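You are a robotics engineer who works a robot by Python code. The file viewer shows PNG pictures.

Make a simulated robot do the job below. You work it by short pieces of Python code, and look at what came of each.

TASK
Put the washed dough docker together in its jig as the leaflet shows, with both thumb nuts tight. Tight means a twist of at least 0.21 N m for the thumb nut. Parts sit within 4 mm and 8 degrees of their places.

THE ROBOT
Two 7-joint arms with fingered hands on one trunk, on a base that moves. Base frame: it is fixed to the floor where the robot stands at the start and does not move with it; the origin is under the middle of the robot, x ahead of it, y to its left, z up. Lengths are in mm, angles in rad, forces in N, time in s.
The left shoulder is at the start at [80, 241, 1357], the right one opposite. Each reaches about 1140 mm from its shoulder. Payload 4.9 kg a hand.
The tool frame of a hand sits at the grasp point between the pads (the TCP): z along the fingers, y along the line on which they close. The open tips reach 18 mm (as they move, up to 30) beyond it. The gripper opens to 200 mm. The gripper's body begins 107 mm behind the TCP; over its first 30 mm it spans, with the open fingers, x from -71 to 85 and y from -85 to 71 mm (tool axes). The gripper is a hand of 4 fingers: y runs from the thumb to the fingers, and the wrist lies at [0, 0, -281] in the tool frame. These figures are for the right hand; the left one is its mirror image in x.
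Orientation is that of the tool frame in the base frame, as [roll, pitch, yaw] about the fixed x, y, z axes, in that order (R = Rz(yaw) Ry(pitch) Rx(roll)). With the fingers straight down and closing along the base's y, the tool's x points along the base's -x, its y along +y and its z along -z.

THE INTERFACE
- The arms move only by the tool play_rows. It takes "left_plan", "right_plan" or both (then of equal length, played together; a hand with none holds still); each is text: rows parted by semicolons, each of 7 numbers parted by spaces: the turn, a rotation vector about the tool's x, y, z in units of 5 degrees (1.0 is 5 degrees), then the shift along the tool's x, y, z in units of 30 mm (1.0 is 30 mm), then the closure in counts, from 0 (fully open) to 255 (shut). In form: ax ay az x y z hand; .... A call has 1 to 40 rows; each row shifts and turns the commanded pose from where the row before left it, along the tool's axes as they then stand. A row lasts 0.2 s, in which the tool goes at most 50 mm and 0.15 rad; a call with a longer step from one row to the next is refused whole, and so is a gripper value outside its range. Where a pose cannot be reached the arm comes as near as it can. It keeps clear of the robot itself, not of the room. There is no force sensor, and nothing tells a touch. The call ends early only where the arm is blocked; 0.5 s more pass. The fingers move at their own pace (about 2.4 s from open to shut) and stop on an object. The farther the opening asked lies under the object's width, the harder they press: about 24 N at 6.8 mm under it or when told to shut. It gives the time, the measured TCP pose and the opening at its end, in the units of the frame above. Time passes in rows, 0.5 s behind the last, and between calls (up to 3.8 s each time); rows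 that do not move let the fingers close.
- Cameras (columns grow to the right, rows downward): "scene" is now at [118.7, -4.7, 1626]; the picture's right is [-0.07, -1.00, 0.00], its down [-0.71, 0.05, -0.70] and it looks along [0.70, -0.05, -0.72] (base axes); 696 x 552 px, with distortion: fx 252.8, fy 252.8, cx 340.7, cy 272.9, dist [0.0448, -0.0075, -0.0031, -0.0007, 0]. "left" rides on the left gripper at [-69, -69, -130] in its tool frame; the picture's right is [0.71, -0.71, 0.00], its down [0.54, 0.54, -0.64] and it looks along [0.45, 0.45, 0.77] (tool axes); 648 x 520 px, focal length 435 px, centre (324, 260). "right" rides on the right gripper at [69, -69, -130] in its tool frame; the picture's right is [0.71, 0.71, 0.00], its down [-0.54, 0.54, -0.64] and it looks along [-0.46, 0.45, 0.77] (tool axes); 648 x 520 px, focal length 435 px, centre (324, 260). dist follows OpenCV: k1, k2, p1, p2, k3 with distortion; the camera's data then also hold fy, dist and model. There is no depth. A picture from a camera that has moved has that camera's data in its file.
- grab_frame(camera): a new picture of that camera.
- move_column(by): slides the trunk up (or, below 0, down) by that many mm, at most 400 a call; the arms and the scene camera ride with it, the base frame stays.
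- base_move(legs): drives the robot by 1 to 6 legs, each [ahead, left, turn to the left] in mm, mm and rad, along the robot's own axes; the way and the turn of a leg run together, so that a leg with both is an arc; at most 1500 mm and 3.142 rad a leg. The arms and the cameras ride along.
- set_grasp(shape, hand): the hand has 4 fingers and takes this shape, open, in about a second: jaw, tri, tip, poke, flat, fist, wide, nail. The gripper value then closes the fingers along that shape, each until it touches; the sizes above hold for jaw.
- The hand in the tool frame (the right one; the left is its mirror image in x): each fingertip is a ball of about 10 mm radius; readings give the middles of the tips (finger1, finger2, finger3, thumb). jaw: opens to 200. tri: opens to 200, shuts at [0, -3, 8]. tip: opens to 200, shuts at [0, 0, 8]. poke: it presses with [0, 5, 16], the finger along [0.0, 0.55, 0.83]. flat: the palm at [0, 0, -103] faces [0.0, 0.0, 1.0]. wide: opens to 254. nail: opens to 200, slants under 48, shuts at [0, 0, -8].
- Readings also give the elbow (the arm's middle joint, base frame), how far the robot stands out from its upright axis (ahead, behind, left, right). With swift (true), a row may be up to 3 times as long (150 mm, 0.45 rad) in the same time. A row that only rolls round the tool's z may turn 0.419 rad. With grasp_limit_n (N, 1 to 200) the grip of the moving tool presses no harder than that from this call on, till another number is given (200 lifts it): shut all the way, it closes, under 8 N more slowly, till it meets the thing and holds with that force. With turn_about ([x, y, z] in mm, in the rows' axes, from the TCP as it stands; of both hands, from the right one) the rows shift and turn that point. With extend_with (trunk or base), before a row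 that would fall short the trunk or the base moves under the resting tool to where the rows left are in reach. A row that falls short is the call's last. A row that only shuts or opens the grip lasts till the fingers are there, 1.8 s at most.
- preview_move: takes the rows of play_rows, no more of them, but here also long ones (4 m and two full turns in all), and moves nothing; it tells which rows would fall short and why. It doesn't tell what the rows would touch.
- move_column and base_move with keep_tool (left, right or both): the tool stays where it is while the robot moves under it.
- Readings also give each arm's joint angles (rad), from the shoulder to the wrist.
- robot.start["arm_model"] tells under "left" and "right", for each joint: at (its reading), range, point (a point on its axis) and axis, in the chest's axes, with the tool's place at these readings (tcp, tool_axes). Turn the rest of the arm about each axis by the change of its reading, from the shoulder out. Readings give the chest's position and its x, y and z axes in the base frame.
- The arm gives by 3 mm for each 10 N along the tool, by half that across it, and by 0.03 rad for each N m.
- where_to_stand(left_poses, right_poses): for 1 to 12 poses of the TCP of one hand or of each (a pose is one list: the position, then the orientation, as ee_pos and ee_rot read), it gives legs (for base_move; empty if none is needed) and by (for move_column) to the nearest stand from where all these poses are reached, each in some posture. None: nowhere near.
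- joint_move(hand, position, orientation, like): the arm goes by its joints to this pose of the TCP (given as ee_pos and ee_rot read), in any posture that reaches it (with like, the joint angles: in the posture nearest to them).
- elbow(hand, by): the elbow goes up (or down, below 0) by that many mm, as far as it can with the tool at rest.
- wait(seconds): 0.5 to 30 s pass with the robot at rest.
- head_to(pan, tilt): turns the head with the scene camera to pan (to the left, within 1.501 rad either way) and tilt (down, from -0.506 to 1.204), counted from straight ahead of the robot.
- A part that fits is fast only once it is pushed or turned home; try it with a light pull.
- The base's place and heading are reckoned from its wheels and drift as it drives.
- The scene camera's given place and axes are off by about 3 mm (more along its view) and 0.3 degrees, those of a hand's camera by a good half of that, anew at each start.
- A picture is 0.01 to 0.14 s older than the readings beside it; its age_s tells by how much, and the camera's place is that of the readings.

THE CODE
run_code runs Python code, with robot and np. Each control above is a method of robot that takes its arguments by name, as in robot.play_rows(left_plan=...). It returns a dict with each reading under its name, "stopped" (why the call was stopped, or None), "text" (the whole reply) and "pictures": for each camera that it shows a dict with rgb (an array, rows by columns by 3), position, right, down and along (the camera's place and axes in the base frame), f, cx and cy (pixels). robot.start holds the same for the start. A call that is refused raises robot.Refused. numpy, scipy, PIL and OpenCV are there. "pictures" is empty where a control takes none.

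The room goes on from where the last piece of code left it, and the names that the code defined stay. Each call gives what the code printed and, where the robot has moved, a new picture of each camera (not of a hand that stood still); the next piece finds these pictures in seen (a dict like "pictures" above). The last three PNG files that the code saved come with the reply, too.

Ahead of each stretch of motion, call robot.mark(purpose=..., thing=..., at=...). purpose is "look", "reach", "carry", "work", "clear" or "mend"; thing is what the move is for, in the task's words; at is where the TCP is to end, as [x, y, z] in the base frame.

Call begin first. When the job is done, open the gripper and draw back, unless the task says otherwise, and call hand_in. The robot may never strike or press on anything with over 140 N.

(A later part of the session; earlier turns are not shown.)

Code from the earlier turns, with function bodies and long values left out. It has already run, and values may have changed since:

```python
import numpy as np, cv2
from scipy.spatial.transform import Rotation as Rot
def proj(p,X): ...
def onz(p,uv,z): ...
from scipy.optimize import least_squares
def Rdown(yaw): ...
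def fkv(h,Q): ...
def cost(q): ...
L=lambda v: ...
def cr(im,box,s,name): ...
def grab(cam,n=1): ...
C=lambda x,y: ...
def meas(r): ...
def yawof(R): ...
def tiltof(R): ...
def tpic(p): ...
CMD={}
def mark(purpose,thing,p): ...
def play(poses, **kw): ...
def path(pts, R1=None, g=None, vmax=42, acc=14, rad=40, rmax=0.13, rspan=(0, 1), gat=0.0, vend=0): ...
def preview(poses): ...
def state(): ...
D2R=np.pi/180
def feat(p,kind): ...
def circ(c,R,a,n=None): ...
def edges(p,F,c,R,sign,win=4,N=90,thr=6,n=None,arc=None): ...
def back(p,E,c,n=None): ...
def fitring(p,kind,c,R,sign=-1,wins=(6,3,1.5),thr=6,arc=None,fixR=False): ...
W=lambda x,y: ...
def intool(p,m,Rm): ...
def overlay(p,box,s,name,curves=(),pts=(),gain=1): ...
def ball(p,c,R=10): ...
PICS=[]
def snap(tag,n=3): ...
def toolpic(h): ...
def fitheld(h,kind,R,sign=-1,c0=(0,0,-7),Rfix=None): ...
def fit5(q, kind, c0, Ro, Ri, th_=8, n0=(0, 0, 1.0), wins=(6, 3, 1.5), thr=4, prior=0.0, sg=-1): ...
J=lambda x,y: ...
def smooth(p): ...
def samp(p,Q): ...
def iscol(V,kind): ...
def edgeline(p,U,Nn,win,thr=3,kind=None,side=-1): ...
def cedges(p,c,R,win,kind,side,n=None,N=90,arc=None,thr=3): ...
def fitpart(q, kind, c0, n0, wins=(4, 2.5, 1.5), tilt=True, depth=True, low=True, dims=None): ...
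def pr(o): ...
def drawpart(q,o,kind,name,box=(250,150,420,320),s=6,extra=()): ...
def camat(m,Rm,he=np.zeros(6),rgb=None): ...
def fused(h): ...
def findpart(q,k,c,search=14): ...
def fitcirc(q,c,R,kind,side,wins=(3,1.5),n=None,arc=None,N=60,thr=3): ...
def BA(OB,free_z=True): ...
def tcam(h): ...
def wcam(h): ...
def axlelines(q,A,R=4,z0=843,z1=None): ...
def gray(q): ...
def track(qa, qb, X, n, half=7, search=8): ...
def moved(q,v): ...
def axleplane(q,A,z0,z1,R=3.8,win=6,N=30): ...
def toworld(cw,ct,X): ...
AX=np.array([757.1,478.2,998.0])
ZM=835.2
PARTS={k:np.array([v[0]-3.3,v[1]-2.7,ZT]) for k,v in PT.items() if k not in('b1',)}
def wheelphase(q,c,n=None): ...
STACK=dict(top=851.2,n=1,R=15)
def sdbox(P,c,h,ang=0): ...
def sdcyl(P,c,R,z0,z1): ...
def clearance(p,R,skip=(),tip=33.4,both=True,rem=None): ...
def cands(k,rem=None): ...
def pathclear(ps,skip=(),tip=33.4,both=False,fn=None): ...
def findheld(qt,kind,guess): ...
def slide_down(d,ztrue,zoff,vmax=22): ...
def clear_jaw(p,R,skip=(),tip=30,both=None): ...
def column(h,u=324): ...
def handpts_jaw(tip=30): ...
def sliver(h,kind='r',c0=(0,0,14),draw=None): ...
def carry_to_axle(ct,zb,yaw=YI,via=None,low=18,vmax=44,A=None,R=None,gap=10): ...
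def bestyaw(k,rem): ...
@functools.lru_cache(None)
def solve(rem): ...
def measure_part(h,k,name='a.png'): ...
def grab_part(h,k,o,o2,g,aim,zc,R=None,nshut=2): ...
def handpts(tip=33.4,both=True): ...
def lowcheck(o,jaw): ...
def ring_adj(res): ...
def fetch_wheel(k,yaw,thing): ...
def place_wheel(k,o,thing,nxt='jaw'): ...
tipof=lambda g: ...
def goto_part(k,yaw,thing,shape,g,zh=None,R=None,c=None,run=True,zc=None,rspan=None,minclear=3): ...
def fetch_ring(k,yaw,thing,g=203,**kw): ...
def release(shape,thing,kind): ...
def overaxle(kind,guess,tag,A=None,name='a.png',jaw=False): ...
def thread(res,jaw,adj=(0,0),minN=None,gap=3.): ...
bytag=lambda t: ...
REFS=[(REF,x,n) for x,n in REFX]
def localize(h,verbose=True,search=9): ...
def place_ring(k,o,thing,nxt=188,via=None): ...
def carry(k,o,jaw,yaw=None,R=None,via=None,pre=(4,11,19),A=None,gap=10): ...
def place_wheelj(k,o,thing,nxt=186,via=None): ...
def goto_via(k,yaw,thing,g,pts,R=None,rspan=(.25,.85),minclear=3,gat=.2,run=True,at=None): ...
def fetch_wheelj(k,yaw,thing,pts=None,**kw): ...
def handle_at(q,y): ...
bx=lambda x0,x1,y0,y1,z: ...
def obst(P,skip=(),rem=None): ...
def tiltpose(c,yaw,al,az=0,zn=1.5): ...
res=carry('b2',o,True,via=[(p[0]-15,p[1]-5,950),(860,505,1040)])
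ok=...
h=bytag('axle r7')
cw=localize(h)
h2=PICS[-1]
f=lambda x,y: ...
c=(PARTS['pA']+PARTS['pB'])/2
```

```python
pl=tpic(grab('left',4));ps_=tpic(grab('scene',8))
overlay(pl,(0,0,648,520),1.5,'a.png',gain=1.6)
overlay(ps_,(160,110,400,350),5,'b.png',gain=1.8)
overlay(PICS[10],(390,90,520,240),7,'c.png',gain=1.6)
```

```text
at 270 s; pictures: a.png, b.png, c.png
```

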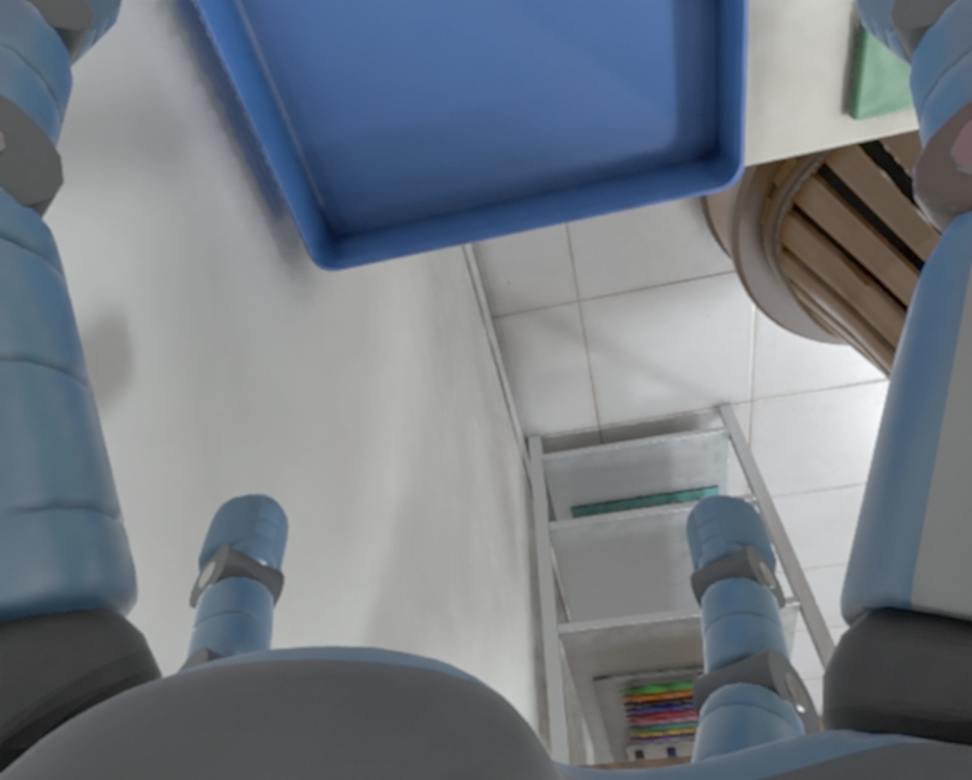

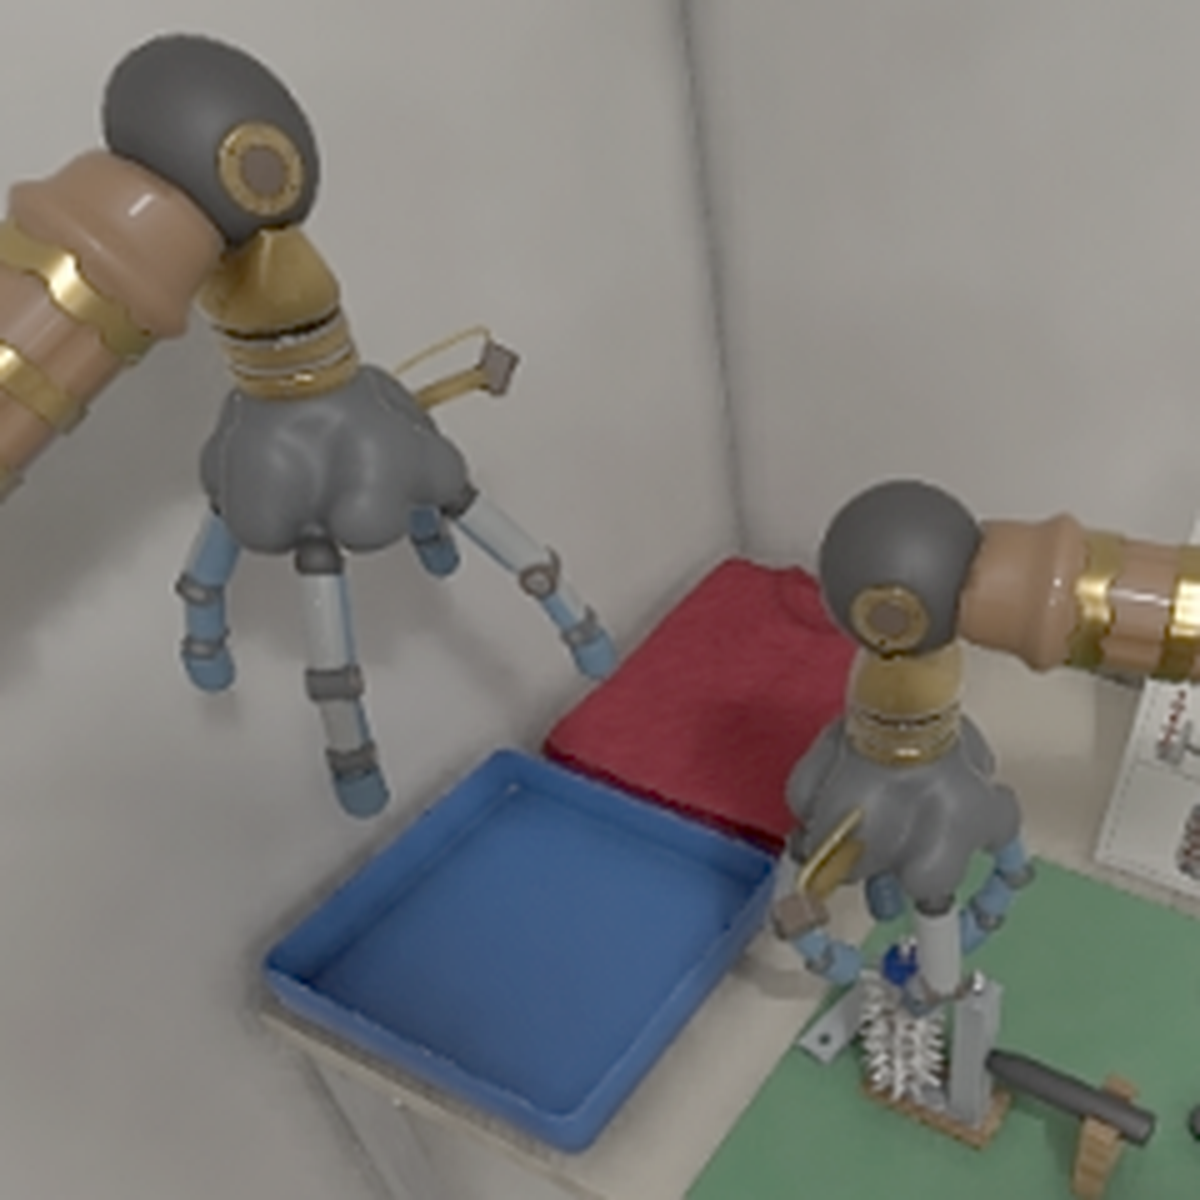

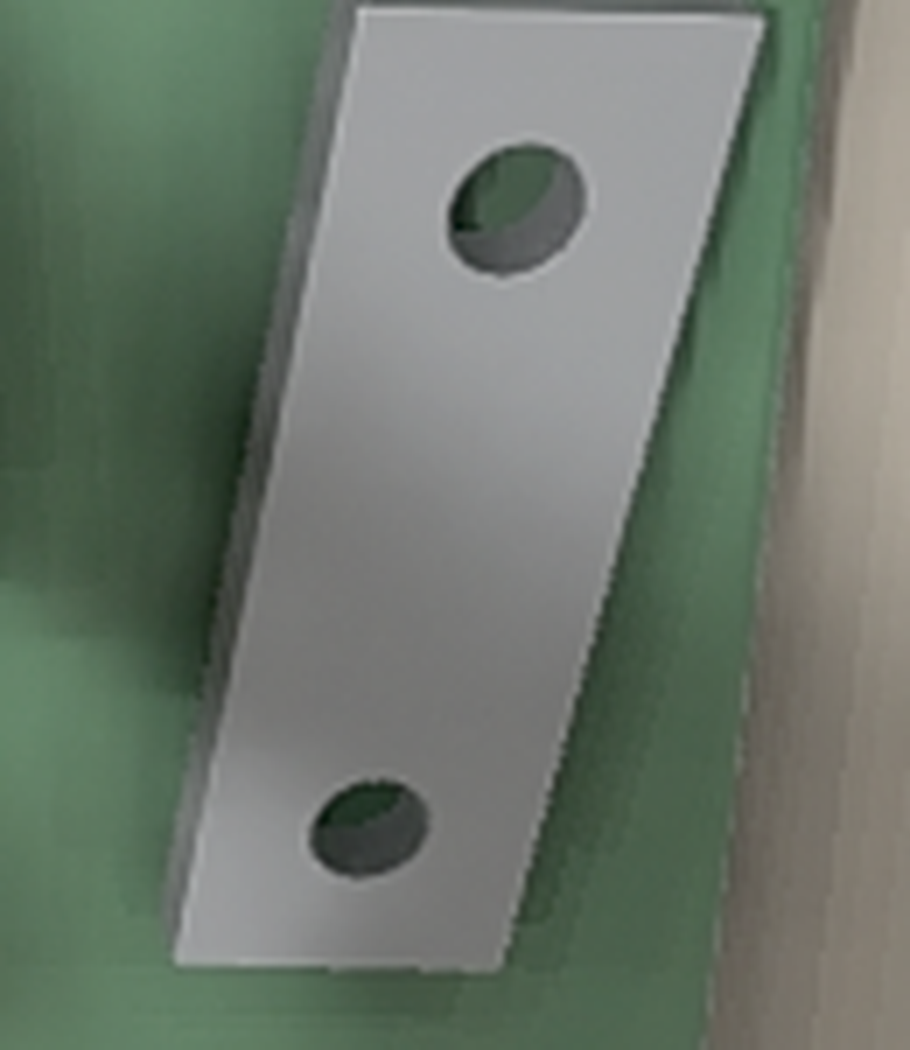

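```python
PL=dict(L=41.,W=14.,T=8.,R=4.75,S=26.)
def plate_curves(c,R,D=None):
    # plate frame: x from hole A to hole B, z up out of the top face; returns list of (name, points, tangents)
    D=D or PL;out=[]
    t=np.linspace(-1,1,40)*.96;t2=np.linspace(-1,1,16)*.88;a=np.linspace(0,2*np.pi,32,endpoint=False)
    for z,nz in((0,'t'),(-D['T'],'b')):
        for s in(1,-1):
            out.append((nz+'side%+d'%s,np.c_[t*D['L'],0*t+s*D['W'],0*t+z],np.tile([1.,0,0],(len(t),1))))
            out.append((nz+'end%+d'%s,np.c_[0*t2+s*D['L'],t2*D['W'],0*t2+z],np.tile([0,1.,0],(len(t2),1))))
            out.append((nz+'hole%+d'%s,np.c_[s*D['S']+D['R']*np.cos(a),D['R']*np.sin(a),0*a+z],np.c_[-np.sin(a),np.cos(a),0*a]))
    return [(n,c+P@R.T,T@R.T) for n,P,T in out]
def plate_vis(q,c,R,D=None):
    D=D or PL;cam=(q['position']-c)@R;V=[]
    for n,P,T in plate_curves(np.zeros(3),np.eye(3),D):
        s=int(n[-2:]);v=np.ones(len(P),bool)
        if n[0]=='b':
            if 'side' in n: v[:]=s*cam[1]>D['W']+25
            elif 'end' in n: v[:]=s*cam[0]>D['L']+25
            else:
                Q=P+(cam-P)*(D['T']/(cam[2]+D['T']));v=np.hypot(Q[:,0]-s*D['S'],Q[:,1])<D['R']-1.2
        V.append(v)
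    return np.concatenate(V)
def fitplate(q,c,R,wins=(4,2.5,1.5),free=(),mask=None,tiltw=.3,zw=.001,D=None,thr=3):
    D=dict(D or PL);c=np.array(c,float);c00=c.copy();R00=R.copy()
    cat=lambda C,i:np.concatenate([x[i] for x in C])
    for w in wins:
        C=plate_curves(c,R,D);P,T=cat(C,1),cat(C,2);U=proj(q,P);Tn=proj(q,P+.1*T)-U;Nn=np.stack([Tn[:,1],-Tn[:,0]],1);Nn/=np.linalg.norm(Nn,axis=1)[:,None]
        v=plate_vis(q,c,R,D)
        if mask is not None: v&=mask(P,U)
        I=np.where(v)[0];E,ix=edgeline(q,U[I],Nn[I],w,thr);I=I[ix]
        def mk(x):
            d=dict(D)
            for j,k in enumerate(free):d[k]=D[k]+x[6+j]
            return c+x[:3],Rot.from_rotvec(x[3:6]*.01).as_matrix()@R,d
        def f(x):
            cc,RR,d=mk(x);Ux=proj(q,cat(plate_curves(cc,RR,d),1)[I])
            return np.r_[((Ux-E)*Nn[I]).sum(1),tiltw*(RR[:,2]-R00[:,2])[:2]*10,zw*(cc[2]-c00[2])]
        s=least_squares(f,np.zeros(6+len(free)),loss='cauchy',f_scale=.25);c,R,D=mk(s.x)
    ok=np.abs(s.fun[:-3])<.5
    return dict(c=c,R=R,D=D,E=E[ok],N=int(ok.sum()),M=len(ok),sd=float(s.fun[:-3][ok].std()))
def drawplate(q,o,name,box=None,s=5,extra=()):
    C=plate_curves(o['c'],o['R'],o['D']);U=proj(q,np.concatenate([x[1] for x in C]))
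    if box is None: box=(max(0,int(U[:,0].min())-20),max(0,int(U[:,1].min())-20),min(648,int(U[:,0].max())+20),min(520,int(U[:,1].max())+20))
    overlay(q,box,s,name,[proj(q,x[1]) for x in C]+list(extra),[o['E']],gain=1.6)
def prp(o): return 'c %s dir %.1f n %s N %d/%d sd %.2f'%(o['c'].round(2),np.degrees(np.arctan2(o['R'][1,0],o['R'][0,0])),np.degrees(o['R'][:2,2]).round(1),o['N'],o['M'],o['sd'])
c0=(PARTS['pA']+PARTS['pB'])/2;R0=Rot.from_euler('z',-10.2*D2R).as_matrix()
for i in (10,18,8,31,41):
    q=localize(PICS[i],False)
    op=fitplate(q,c0,R0,free=('L','W','T','R'),tiltw=100,wins=(5,3,2,1.3));print(i,q['ok'],prp(op),{k:round(v,2) for k,v in op['D'].items()})
    if i==10: drawplate(q,op,'a.png',s=6)
```

```text
10 (15, 5) c [782.   539.97 843.3 ] dir -10.1 n [-0.  0.] N 241/248 sd 0.16 {'L': np.float64(39.86), 'W': np.float64(13.89), 'T': np.float64(7.48), 'R': np.float64(4.76), 'S': 26.0}
18 (20, 10) c [782.23 540.09 842.84] dir -10.1 n [-0. -0.] N 242/247 sd 0.16 {'L': np.float64(39.85), 'W': np.float64(13.87), 'T': np.float64(7.46), 'R': np.float64(4.77), 'S': 26.0}
8 (32, 13) c [782.28 540.1  842.93] dir -10.1 n [-0. -0.] N 234/236 sd 0.17 {'L': np.float64(39.89), 'W': np.float64(13.9), 'T': np.float64(7.52), 'R': np.float64(4.77), 'S': 26.0}
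31 (20, 11) c [782.17 540.06 842.93] dir -10.1 n [-0.  0.] N 239/248 sd 0.17 {'L': np.float64(39.83), 'W': np.float64(13.87), 'T': np.float64(7.37), 'R': np.float64(4.76), 'S': 26.0}
41 (21, 10) c [782.16 540.   843.06] dir -10.1 n [-0. -0.] N 245/248 sd 0.16 {'L': np.float64(39.81), 'W': np.float64(13.86), 'T': np.float64(7.48), 'R': np.float64(4.78), 'S': 26.0}
at 270 s; pictures: a.png
```

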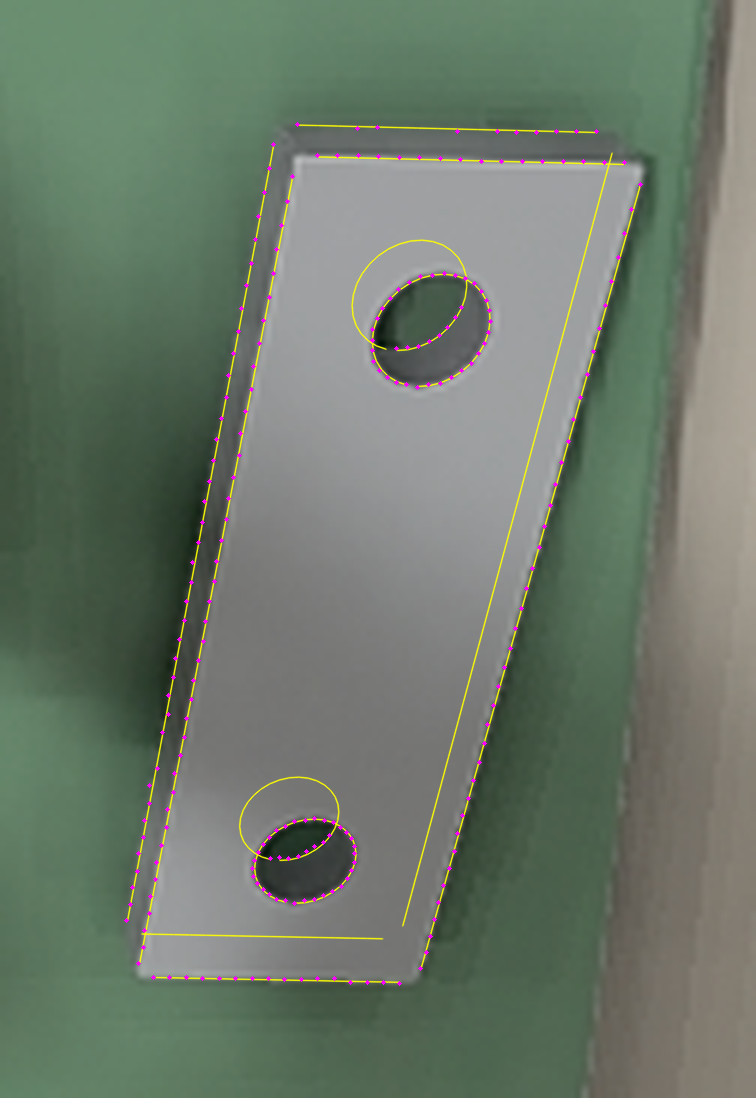

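```python
PL=dict(L=39.9,W=13.9,T=7.6,R=4.77,S=26.)
PC=np.array([782.2,540.05,843.1]);PU=np.array([np.cos(-10.1*D2R),np.sin(-10.1*D2R),0]);PN=np.array([-PU[1],PU[0],0])
def hand4(rs):
    # rs: tip radii of finger1(+x), finger2(+y), finger3(-x), thumb(-y)
    out=[]
    for (ax,s),tip in zip(((0,1),(1,1),(0,-1),(1,-1)),rs):
        k=(tip-30.5)/79.5
        J_=[(tip,8,11),(tip+20-16*k,-13-7*k,12.5),(66+30*k if k>0 else 66+(tip-30.5)*.7,-52-8*k,15),(52,-120,19)]
        for (r0_,z0,w0),(r1_,z1,w1) in zip(J_[:-1],J_[1:]):
            for t in np.linspace(0,1,7):
                v=np.zeros(3);v[ax]=s*(r0_+(r1_-r0_)*t);v[2]=z0+(z1-z0)*t;out.append((*v,w0+(w1-w0)*t,0))
    for a in np.arange(24)*np.pi/12:out.append((38*np.cos(a),38*np.sin(a),-128,26,1))
    for z in(-150,-190,-230):out.append((0,0,z,47,2))
    out.append((69,-69,-135,22,2));out.append((0,0,-281,65,2))
    return np.array(out)
def obst2(P,skip=()):
    D=obst(P,tuple(skip)+('axle',))
    D['tray']=sdbox(P,np.array([765,790,835]),np.array([170,148,45]))
    if 'stack' not in skip: D['stack']=sdcyl(P,AX,29.5,835,969.5);D['blue']=sdcyl(P,AX,15,960,978);D['axle']=sdcyl(P,AX,4,840,998)
    for k in skip:D.pop(k,None)
    return D
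def clr(p,R,rs,skip=(),lab=None):
    H=hand4(rs)
    if lab is not None:H=H[H[:,4]==lab]
    D=obst2(np.array(p)+H[:,:3]@R.T,skip);k=min(D,key=lambda k:(D[k]-H[:,3]).min());return round(float((D[k]-H[:,3]).min()),1),k
def endpose(s,d,al,be,h0,yaw=79.9):
    R=Rot.from_rotvec((al*PN-be*PU)*D2R).as_matrix()@Rdown(yaw*D2R)
    c=PC+s*PU+d*PN;c[2]=ZM+h0
    return c-R@np.array([0,0,20.3]),R
for s,d,al,be in [(26,0,0,0),(28,4,5,2),(28,4,6,3),(28,3,7,3),(26,3,8,3),(27,2,8,2),(28,0,9,0),(28,0,10,0),(28,3,10,0),(30,5,6,3)]:
    p,R=endpose(s,d,al,be,2.5);rs=(31,110,31,31)
    print(s,d,al,be,p.round(1),'fing',clr(p,R,rs,('plate',),0),'palm',clr(p,R,rs,('plate',),1),'nail h open',[round((p+R@np.array([x,y,20.3]))[2]-ZM,1) for x,y in((29,0),(-29,0),(0,-29))],'shut',[round((p+R@np.array([x,y,20.3]))[2]-ZM,1) for x,y in((18,0),(-18,0),(0,-16))])
```

```text
26 0 0 0 [807.8 535.5 858. ] fing (-6.5, 'stack') palm (-7.2, 'stack') nail h open [np.float64(2.5), np.float64(2.5), np.float64(2.5)] shut [np.float64(2.5), np.float64(2.5), np.float64(2.5)]
28 4 5 2 [812.3 539.5 857.9] fing (4.1, 'stack') palm (5.6, 'stack') nail h open [np.float64(3.5), np.float64(1.5), np.float64(-0.0)] shut [np.float64(3.1), np.float64(1.9), np.float64(1.1)]
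28 4 6 3 [812.7 539.7 857.9] fing (5.6, 'stack') palm (8.9, 'stack') nail h open [np.float64(4.0), np.float64(1.0), np.float64(-0.5)] shut [np.float64(3.4), np.float64(1.6), np.float64(0.8)]
28 3 7 3 [812.9 538.7 857.8] fing (6.7, 'stack') palm (9.8, 'stack') nail h open [np.float64(4.0), np.float64(1.0), np.float64(-1.0)] shut [np.float64(3.4), np.float64(1.6), np.float64(0.6)]
26 3 8 3 [811.3 539.  857.8] fing (5.8, 'stack') palm (10.2, 'stack') nail h open [np.float64(4.0), np.float64(1.0), np.float64(-1.5)] shut [np.float64(3.4), np.float64(1.6), np.float64(0.3)]
27 2 8 2 [812.  537.5 857.8] fing (6.3, 'stack') palm (8.2, 'stack') nail h open [np.float64(3.5), np.float64(1.5), np.float64(-1.5)] shut [np.float64(3.1), np.float64(1.9), np.float64(0.3)]
28 0 9 0 [812.9 534.6 857.8] fing (7.1, 'stack') palm (5.3, 'stack') nail h open [np.float64(2.5), np.float64(2.5), np.float64(-2.0)] shut [np.float64(2.5), np.float64(2.5), np.float64(-0.0)]
28 0 10 0 [813.2 534.5 857.7] fing (7.8, 'stack') palm (6.8, 'stack') nail h open [np.float64(2.5), np.float64(2.5), np.float64(-2.5)] shut [np.float64(2.5), np.float64(2.5), np.float64(-0.3)]
28 3 10 0 [813.8 537.5 857.7] fing (8.6, 'stack') palm (8.5, 'stack') nail h open [np.float64(2.5), np.float64(2.5), np.float64(-2.5)] shut [np.float64(2.5), np.float64(2.5), np.float64(-0.3)]
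30 5 6 3 [814.9 540.4 857.9] fing (7.7, 'stack') palm (10.7, 'stack') nail h open [np.float64(4.0), np.float64(1.0), np.float64(-0.5)] shut [np.float64(3.4), np.float64(1.6), np.float64(0.8)]
at 270 s; pictures: none, as the robot has not moved
```

```python
gp,gR=endpose(28,3,6,2.5,2.9);gz=gR[:,2];print(gp,clr(gp,gR,(31,110,31,31),('plate',),0),clr(gp,gR,(31,110,31,31),('plate',),1))
print('open in place',min(clr(CMD['p'],CMD['R'],(r,)*4,('blue',)) for r in (36,50,70,90,110)))
def plan_plate(g):
    p=CMD['p'];hov=gp-gz*32
    ps=path([(p[0],p[1],1048),gp-gz*185+[0,0,0],gp-gz*90,hov],gR,g=g,rad=32,rspan=(.1,.66),vmax=40,acc=12,gat=.0,rmax=.148)
    return ps
def chk(ps,rsf,skip=()):
    best=(999,);p0=CMD['p'];tip=tipof(CMD['g'])
    for i,(p,R,g) in enumerate(ps):
        tip+=np.clip(tipof(g)-tip,-8.3,8.3)
        for t in(.5,1):
            x=clr(p0+(p-p0)*t,R,rsf(tip),skip)
            if x[0]<best[0]:best=x+(i,)
        p0=p
    return best
g0=CMD['g'];CMD['g']=0
ps=plan_plate(200);print(len(ps),chk(ps,lambda t:(t,110,t,t),('plate',)),chk(ps,lambda t:(t,t,t,t),('plate',)),preview(ps).split('\n')[0])
CMD['g']=g0
for p,R,g in ps: print(p.round(0),round(np.degrees(yawof(R))))
```

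```text
[812.54 538.59 858.27] (5.4, 'stack') (7.6, 'stack')
open in place (9.0, 'stack')
30 (8.8, 'stack', 29) (8.8, 'stack', 29) every row is in reach
[757. 479. 999.] -45
[ 757.  479. 1004.] -45
[ 757.  479. 1012.] -45
[ 757.  479. 1023.] -45
[ 759.  480. 1033.] -38
[ 763.  484. 1041.] -30
[ 771.  490. 1045.] -22
[ 778.  497. 1046.] -14
[ 786.  503. 1046.] -5
[ 794.  510. 1045.] 3
[ 802.  517. 1045.] 11
[ 810.  523. 1044.] 19
[ 817.  530. 1042.] 28
[ 824.  536. 1037.] 36
[ 828.  540. 1029.] 44
[ 830.  542. 1019.] 52
[ 829.  542. 1008.] 61
[828. 542. 998.] 69
[827. 542. 988.] 77
[826. 542. 978.] 80
[825. 541. 967.] 80
[824. 541. 957.] 80
[822. 541. 947.] 80
[821. 541. 937.] 80
[820. 540. 926.] 80
[819. 540. 916.] 80
[818. 540. 906.] 80
[817. 540. 897.] 80
[816. 539. 892.] 80
[816. 539. 890.] 80
at 270 s; pictures: scene
```

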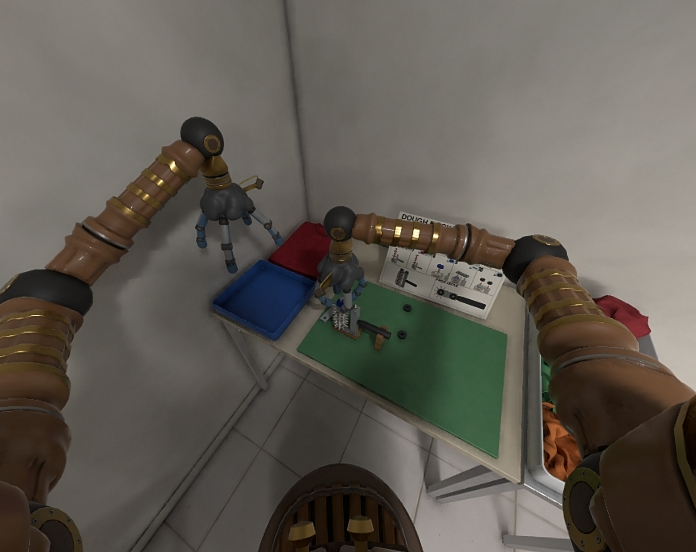

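```python
r=robot.set_grasp(shape='tri',hand='right');CMD['r']=r;CMD['g']=0;state()
mark('reach','end plate',gp)
p=CMD['p']
ps=path([(p[0],p[1],1046),gp-gz*185,gp-gz*150],gR,g=200,rad=32,rspan=(.1,.97),vmax=40,acc=12,gat=0,rmax=.148)
c_=chk(ps,lambda t:(t,110,t,t),('plate',));txt=preview(ps).split('\n')[0];print(len(ps),c_,txt)
if c_[0]>5 and txt.startswith('every'):
    r=play(ps);state();h=snap('over plate')
```

```text
tips [[108.3, -0.6, 6.9], [-0.3, 108.4, 7.8], [-107.8, -0.2, 7.7], [0.6, -109.6, 8.0]] q [0.539, 1.347, -1.569, 1.88, 1.354, -1.641, 1.103] chest [276.8, 84.0, 1358.1]
20 (20.5, 'stud', 5) every row is in reach
t 274.9 stop None pos [ 830.8  541.5 1005.1] err [ 1.7 -0.8 -2.2] yaw 79.8 roterr [-0.42  0.06 -0.04] gap 42.5
tips [[31.2, 0.9, 7.4], [0.3, 31.1, 8.3], [-31.2, 0.2, 7.9], [-0.1, -32.1, 8.0]] q [0.401, 1.426, -1.548, 1.477, 1.532, -1.602, -1.333] chest [276.7, 82.6, 1352.7]
at 275 s; pictures: scene, right
```

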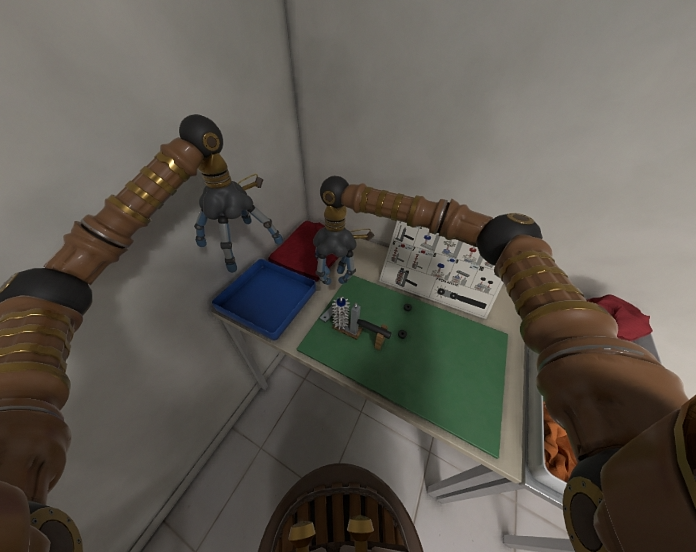

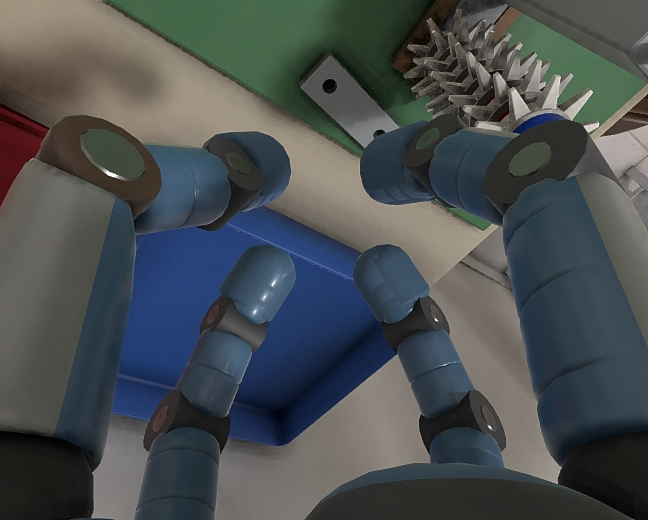

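```python
for s,d,al,be in [(29,0,12,0),(29,1,12,1),(29,2,12,0),(30,0,13,0),(28,1,14,0),(29,2,11,1)]:
    h1=29*np.sin(al*D2R)+.3;h2=15.5*np.sin(al*D2R)+.3
    p,R=endpose(s,d,al,be,h1);p2,_=endpose(s,d,al,be,h2);rs=(31,)*4
    print(s,d,al,be,p.round(1),'fing',clr(p,R,rs,('plate',),0),'palm',clr(p2,R,rs,('plate',),1),'nail h open',[round(float((p+R@np.array([x,y,20.3]))[2]-ZM),1) for x,y in((29,0),(-29,0),(0,-29),(0,29))],'shut',[round(float((p2+R@np.array([x,y,20.3]))[2]-ZM),1) for x,y in((15,0),(-15,0),(0,-15),(0,15))])
h=bytag('over plate');q=wcam(h)
mask=lambda P,U:(U[:,1]<128)&((U[:,0]<385)|(U[:,1]<118))
op=fitplate(q,PC,np.c_[PU,PN,[0,0,1]],tiltw=100,zw=3,mask=mask,wins=(5,3,2,1.3));print(prp(op));drawplate(q,op,'a.png',s=6)
print(CMD['r']['text'])
```

```text
29 0 12 0 [814.9 534.2 861.4] fing (9.8, 'stack') palm (11.3, 'stack') nail h open [6.3, 6.3, 0.3, 12.4] shut [3.5, 3.5, 0.4, 6.6]
29 1 12 1 [815.1 535.6 861.4] fing (10.4, 'stack') palm (13.5, 'stack') nail h open [6.8, 5.8, 0.3, 12.4] shut [3.8, 3.3, 0.4, 6.6]
29 2 12 0 [815.3 536.2 861.4] fing (10.4, 'stack') palm (12.4, 'stack') nail h open [6.3, 6.3, 0.3, 12.4] shut [3.5, 3.5, 0.4, 6.6]
30 0 13 0 [816.2 534.  861.8] fing (11.3, 'stack') palm (13.8, 'stack') nail h open [6.8, 6.8, 0.3, 13.3] shut [3.8, 3.8, 0.4, 7.2]
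28 1 14 0 [814.8 535.3 862.2] fing (10.3, 'stack') palm (14.8, 'stack') nail h open [7.3, 7.3, 0.3, 14.3] shut [4.0, 4.0, 0.4, 7.7]
29 2 11 1 [815.  536.6 861. ] fing (10.2, 'stack') palm (12.3, 'stack') nail h open [6.3, 5.3, 0.3, 11.4] shut [3.5, 3.0, 0.4, 6.1]
c [783.06 538.54 843.13] dir -10.1 n [-0. -0.] N 117/149 sd 0.17
time: 274.9
left_ee_pos: [971.7, 428.2, 1140.8]
left_ee_rot: [-3.14, -0.001, -3.016]
left_finger_gap: 199.9
left_shape: jaw
left_fingertips: [[-110.5, 0.3, 7.8], [-0.5, 109.6, 7.6], [109.8, 0.4, 7.6], [0.6, -109.9, 7.4]]
left_joint angles: [0.698, 1.306, -1.112, 1.611, 1.293, -2.021, 2.356]
left_elbow: [645.2, 627.7, 1253.8]
right_ee_pos: [980.7, 147.2, 1005.1]
right_ee_rot: [3.037, -0.051, -2.174]
right_finger_gap: 42.5
right_shape: tri
right_fingertips: [[31.2, 0.9, 7.4], [0.3, 31.1, 8.3], [-31.2, 0.2, 7.9], [-0.1, -32.1, 8.0]]
right_joint angles: [0.401, 1.426, -1.548, 1.477, 1.532, -1.602, -1.333]
right_elbow: [815.3, -229.9, 1291.7]
right joints allow a turn about the tool's z of: [4.363, -1.571]
trunk travel left (down, up): [-374.0, 466.0]
robot x, y, heading: [266.5, 80.5, 0.123]
stands out: [860.0, 300.0, 587.0, 453.0]
chest position: [276.7, 82.6, 1352.7]
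chest axes: [[0.9921, 0.1251, -0.0057], [-0.1251, 0.9921, -0.0008], [0.0056, 0.0015, 1.0]]
head pan, tilt: [-0.066, 0.794]
at 275 s; pictures: a.png
```

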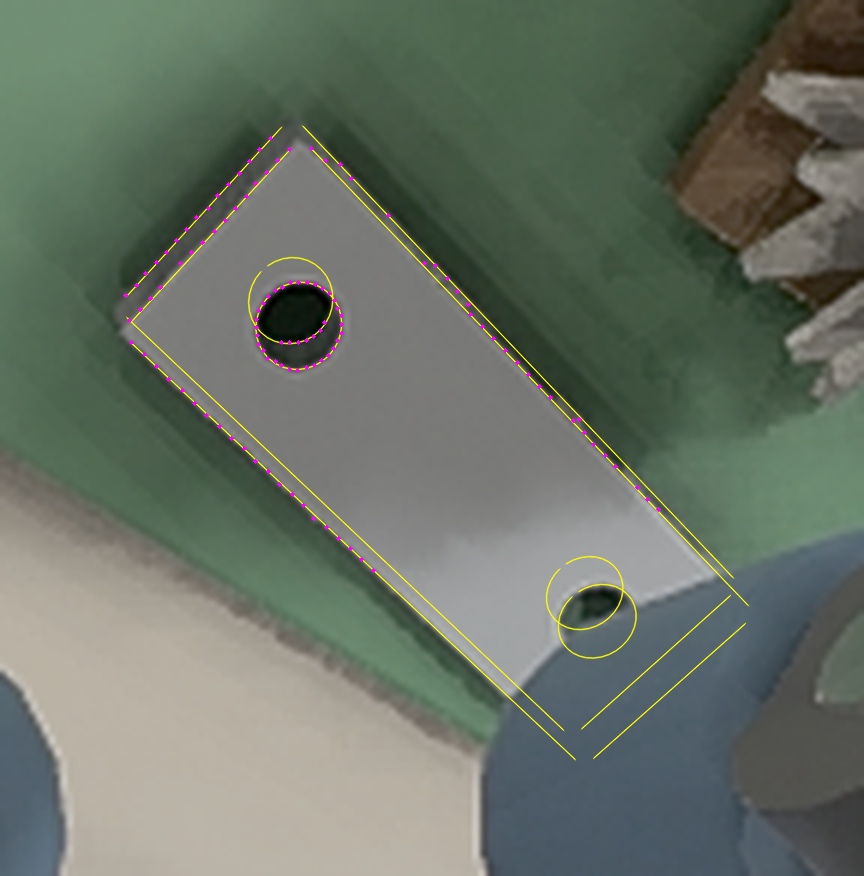

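```python
AL=12.5
gp,gR=endpose(29,0,AL,0,26.3*np.sin(AL*D2R)+.3);gz=gR[:,2];print(gp)
mark('reach','end plate',gp)
ps=path([gp-gz*85,gp-gz*22],gR,g=209,rad=30,rspan=(0,.6),vmax=34,acc=12)
c_=chk(ps,lambda t:(t,)*4,('plate',));txt=preview(ps).split('\n')[0];print(len(ps),c_,txt)
if c_[0]>5 and txt.startswith('every'):
    r=play(ps);state();h=snap('hov plate');q=wcam(h)
    def handmask(h,rs=None,pad=1.0):
        # which points are not hidden by the fingers
        tp=h['tips'];H=hand4(np.hypot(tp[:,0],tp[:,1]));H=H[H[:,4]==0];qt=tcam(h)
        Uh=proj(qt,H[:,:3]);rad=(H[:,3]+pad)*435/((H[:,:3]-qt['position'])@qt['along'])*1.12
        return lambda P,U:(np.linalg.norm(U[:,None]-Uh[None],axis=2)>rad).all(1)
    op=fitplate(q,PC,np.c_[PU,PN,[0,0,1]],tiltw=100,mask=handmask(h),wins=(7,4,2,1.3));print(prp(op));drawplate(q,op,'a.png',s=4)
```

```text
[815.08 534.19 861.01]
7 (15.3, 'stack', 6) every row is in reach
t 276.7 stop None pos [820.6 531.9 879. ] err [ 0.8 -1.4 -3.5] yaw 79.6 roterr [-0.04  0.09 -0.31] gap 36.4
tips [[26.6, -0.4, 7.6], [-0.3, 27.4, 8.2], [-27.3, 0.0, 8.0], [0.0, -27.7, 7.6]] q [0.445, 1.236, -1.611, 1.407, 1.461, -1.449, -1.449] chest [277.2, 83.9, 1357.8]
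c [783.88 538.9  843.8 ] dir -10.2 n [-0. -0.] N 114/120 sd 0.20
at 277 s; pictures: scene, right, a.png
```

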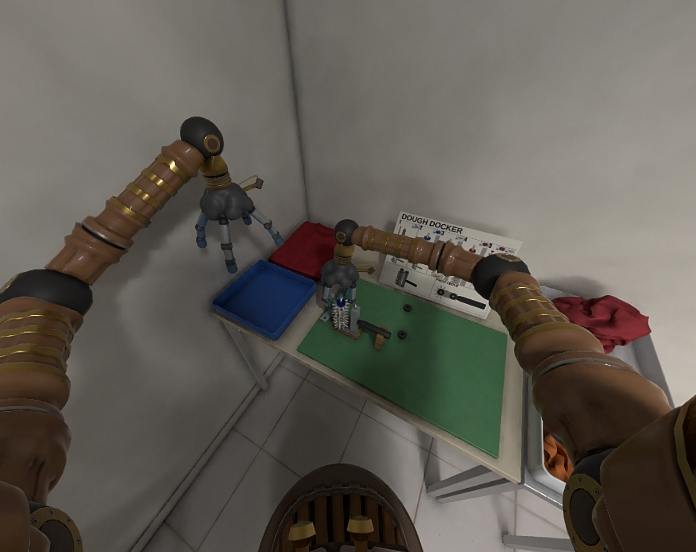

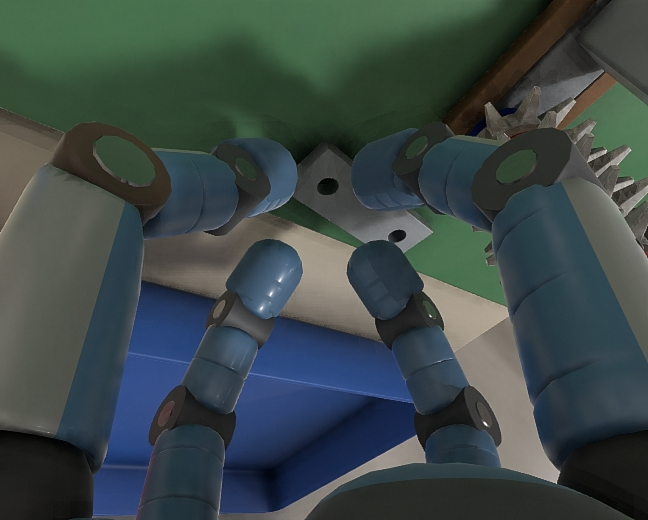

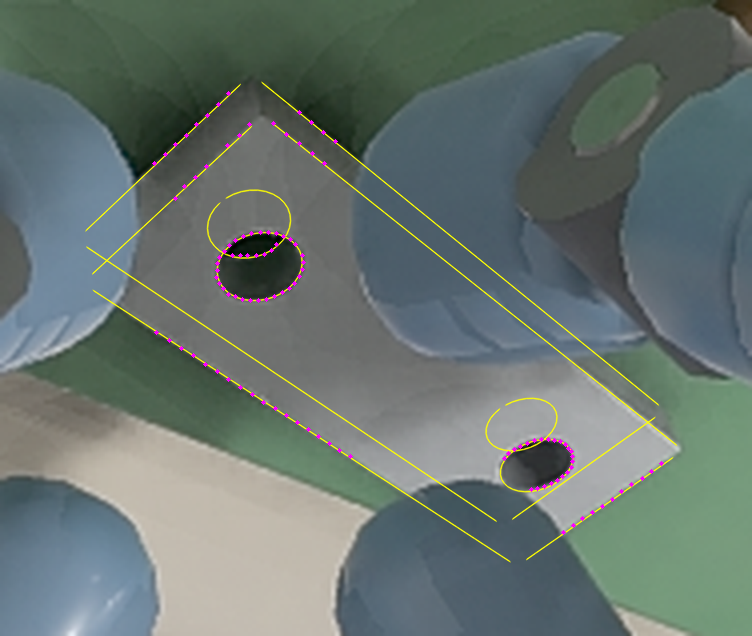

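```python
m,Rm=fused(h);corr=(op['c']-PC)-(m-CMD['p']);print('corr',corr)
corr[2]*=.7
tg=gp+corr
ps=path([tg],gR,vmax=12,acc=6)+[(tg-[0,0,.8],gR,228),(tg-[0,0,2.0],gR,255),(tg-[0,0,2.0],gR,255),(tg-[0,0,2.0],gR,255)]
r=play(ps,grasp_limit_n=7);state();h=snap('shut plate');q=wcam(h)
op2=fitplate(q,op['c'],op['R'],tiltw=.3,mask=handmask(h),wins=(7,4,2,1.3));print(prp(op2));drawplate(q,op2,'a.png',s=4)
m,Rm=fused(h);print('plate in tool',((op2['c']-m)@Rm).round(1),'hole B',((op2['c']+26*op2['R'][:,0]-m)@Rm).round(1))
```

```text
corr [ 1.69 -0.72  2.41]
t 279.6 stop None pos [817.4 532.8 861.5] err [ 0.6 -0.7  0.8] yaw 79.6 roterr [ 0.16 -0.06 -0.36] gap 0.1
tips [[15.5, 0.2, 8.0], [0.8, 12.5, 10.0], [-11.3, 1.4, 8.9], [-0.1, -9.9, 10.3]] q [0.44, 1.211, -1.62, 1.388, 1.438, -1.429, -1.457] chest [276.7, 83.9, 1357.8]
c [784.75 537.1  844.88] dir -10.3 n [-0.2  2.2] N 19/20 sd 0.15
plate in tool [ 2.2 28.  22.8] hole B [ 2.2  2.7 16.9]
at 280 s; pictures: scene, right, a.png
```

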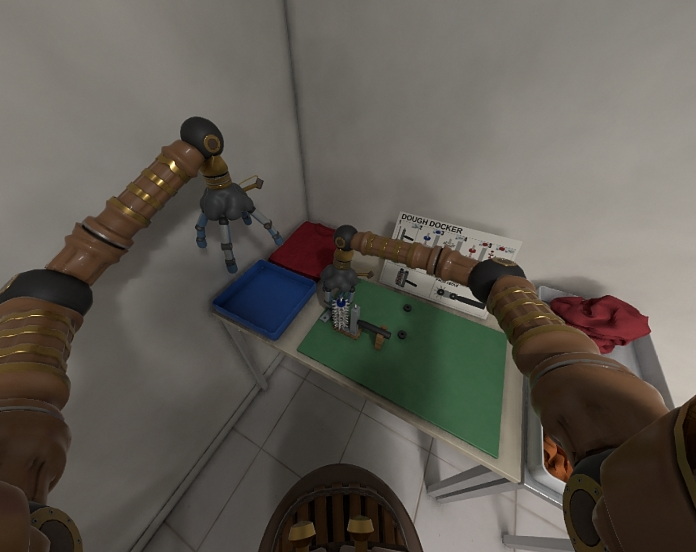

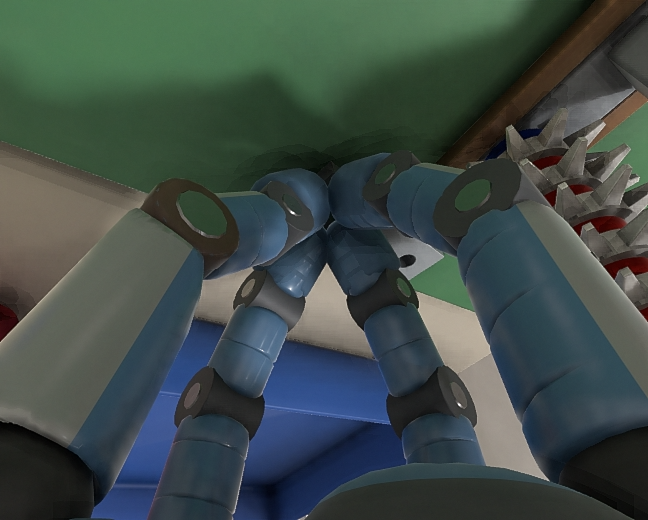

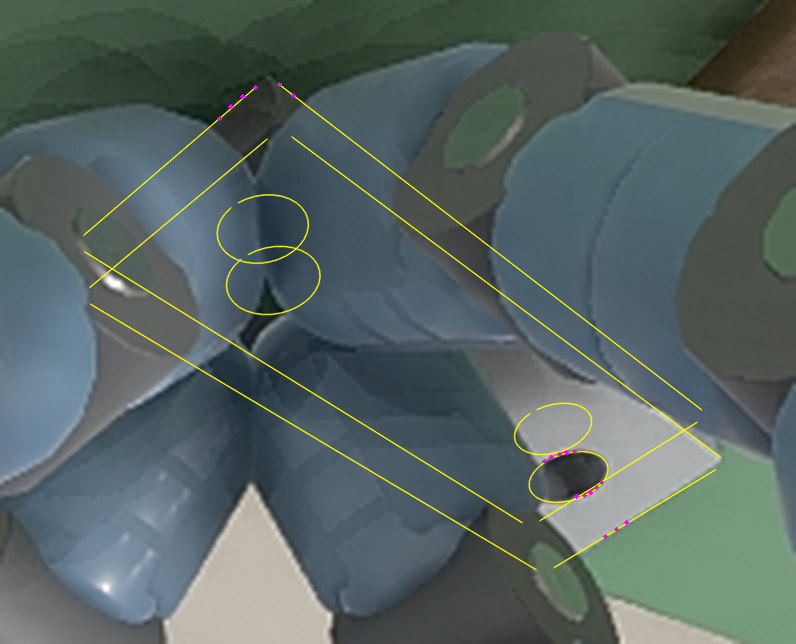

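```python
p=CMD['p'].copy();tg=p+95*PU+[0,0,.3]
mark('work','end plate',tg)
r=play(path([tg],vmax=15,acc=4));state();h=snap('slid plate');q=wcam(h)
op3=fitplate(q,op2['c']+95*PU,op2['R'],tiltw=.3,mask=handmask(h,pad=-1),wins=(5,3,2,1.3));print(prp(op3));drawplate(q,op3,'a.png',s=4)
```

```text
t 282.0 stop None pos [910.  516.5 858.8] err [-0.3 -0.3 -2.2] yaw 79.6 roterr [-0.12 -0.01 -0.31] gap 0.1
tips [[12.6, 0.3, 7.6], [1.3, 10.7, 9.4], [-11.3, 1.4, 8.9], [0.0, -9.0, 8.8]] q [0.421, 1.243, -1.593, 1.141, 1.497, -1.436, -1.689] chest [278.2, 83.8, 1358.1]
c [884.86 515.66 853.22] dir -15.0 n [-4.  -5.4] N 14/18 sd 0.18
at 282 s; pictures: scene, right, a.png
```

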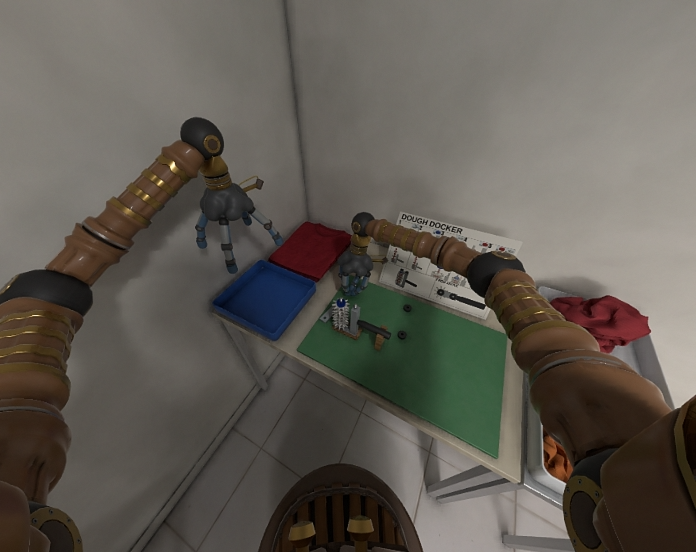

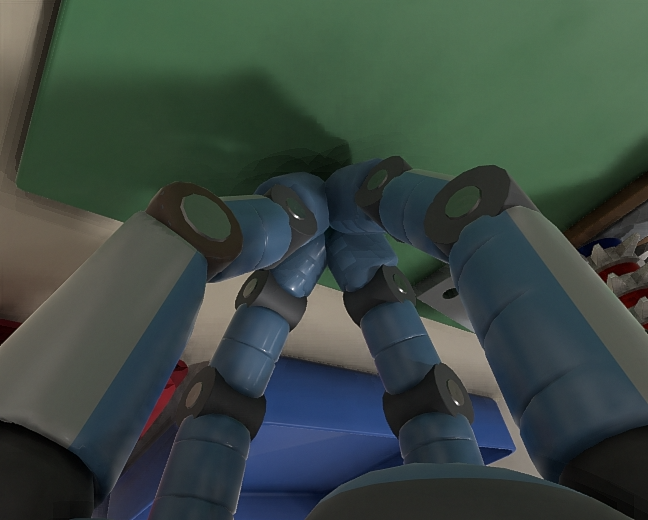

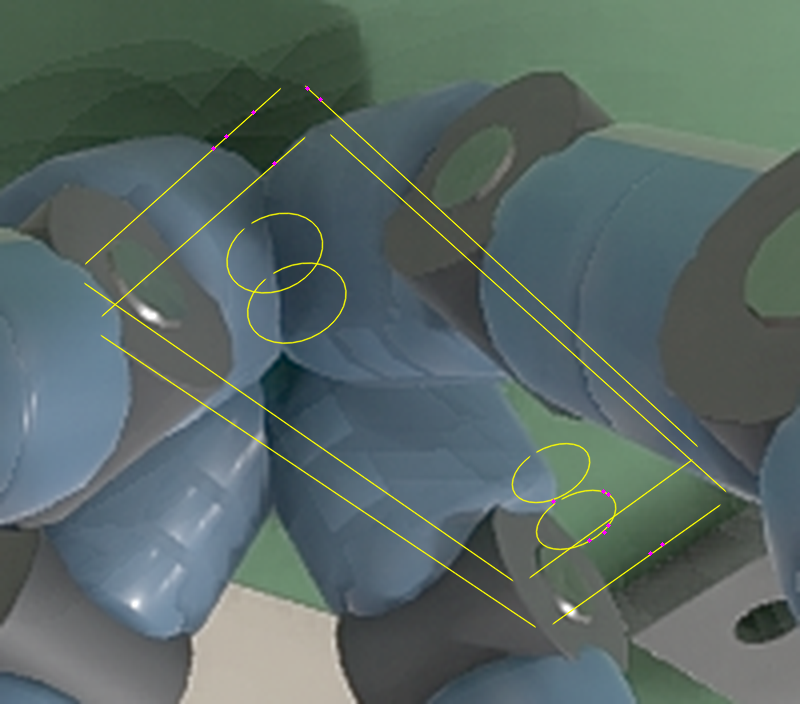

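```python
op3=fitplate(q,PC+[1.7,-1.1,.7],np.c_[PU,PN,[0,0,1]],tiltw=100,zw=3,mask=handmask(h,pad=-2),wins=(7,4,2,1.3));print(prp(op3));drawplate(q,op3,'a.png',box=(390,230,520,350),s=7)
sc=tpic(grab('scene',8));overlay(sc,(305,280,385,345),10,'b.png',[proj(sc,x[1]) for x in plate_curves(PC,np.c_[PU,PN,[0,0,1]]) if x[0][0]=='t'],gain=1.6)
overlay(bytag('shut plate'),(240,140,460,300),4.5,'c.png',gain=2.4)
for t in ('hov plate','shut plate','slid plate'):
    x=bytag(t);print(t,x['cmd'][0].round(1),x['m'][0].round(1),fused(x)[0].round(1),x['tips'].tolist())
for t in ('shut b2','axle b2','shut r6','axle r6','shut w1','axle w1'):
    x=bytag(t);print(t,x['cmd'][0].round(1),x['m'][0].round(1),x['tips'].tolist())
```

```text
c [784.5 537.3 843.8] dir -9.7 n [ 0. -0.] N 19/21 sd 0.17
hov plate [819.8 533.4 882.5] [820.6 531.9 879. ] [819.8 532.9 880.8] [[26.6, -0.4, 7.6], [-0.3, 27.4, 8.2], [-27.3, 0.0, 8.0], [0.0, -27.7, 7.6]]
shut plate [816.8 533.5 860.7] [817.4 532.8 861.5] [816.9 533.4 861.1] [[15.5, 0.2, 8.0], [0.8, 12.5, 10.0], [-11.3, 1.4, 8.9], [-0.1, -9.9, 10.3]]
slid plate [910.3 516.8 861. ] [910.  516.5 858.8] [910.2 516.3 859.9] [[12.6, 0.3, 7.6], [1.3, 10.7, 9.4], [-11.3, 1.4, 8.9], [0.0, -9.0, 8.8]]
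shut b2 [966.5 536.5 855.2] [966.  537.4 855.1] [[17.9, -0.9, 7.8], [-0.2, 20.4, 8.4], [-20.6, 0.0, 8.5], [0.1, -17.5, 7.1]]
axle b2 [ 755.1  477.1 1028.5] [ 754.9  476.1 1026.5] [[15.3, -0.5, 6.9], [-0.8, 17.1, 7.1], [-17.8, -1.3, 6.6], [0.0, -14.8, 6.7]]
shut r6 [987.  182.4 854.8] [985.8 183.3 855.5] [[16.5, 0.3, 8.4], [-0.3, 21.5, 9.0], [-21.8, -1.0, 9.7], [0.4, -18.1, 7.4]]
axle r6 [ 754.   477.4 1030.2] [ 755.   477.1 1028.4] [[13.9, -0.1, 7.1], [0.1, 15.0, 6.0], [-17.5, 0.2, 6.8], [-0.2, -13.7, 5.6]]
shut w1 [702.1  38.4 855.1] [701.1  37.3 856.2] [[29.9, -0.3, 9.2], [-0.8, 28.1, 8.2], [-29.5, -0.5, 7.7], [-0.5, -28.7, 8.1]]
axle w1 [ 758.3  477.  1028.1] [ 756.3  474.4 1026.6] [[29.9, -0.3, 9.2], [-0.8, 28.1, 8.2], [-27.8, 0.5, 8.2], [-0.5, -28.7, 8.1]]
at 282 s; pictures: a.png, b.png, c.png
```

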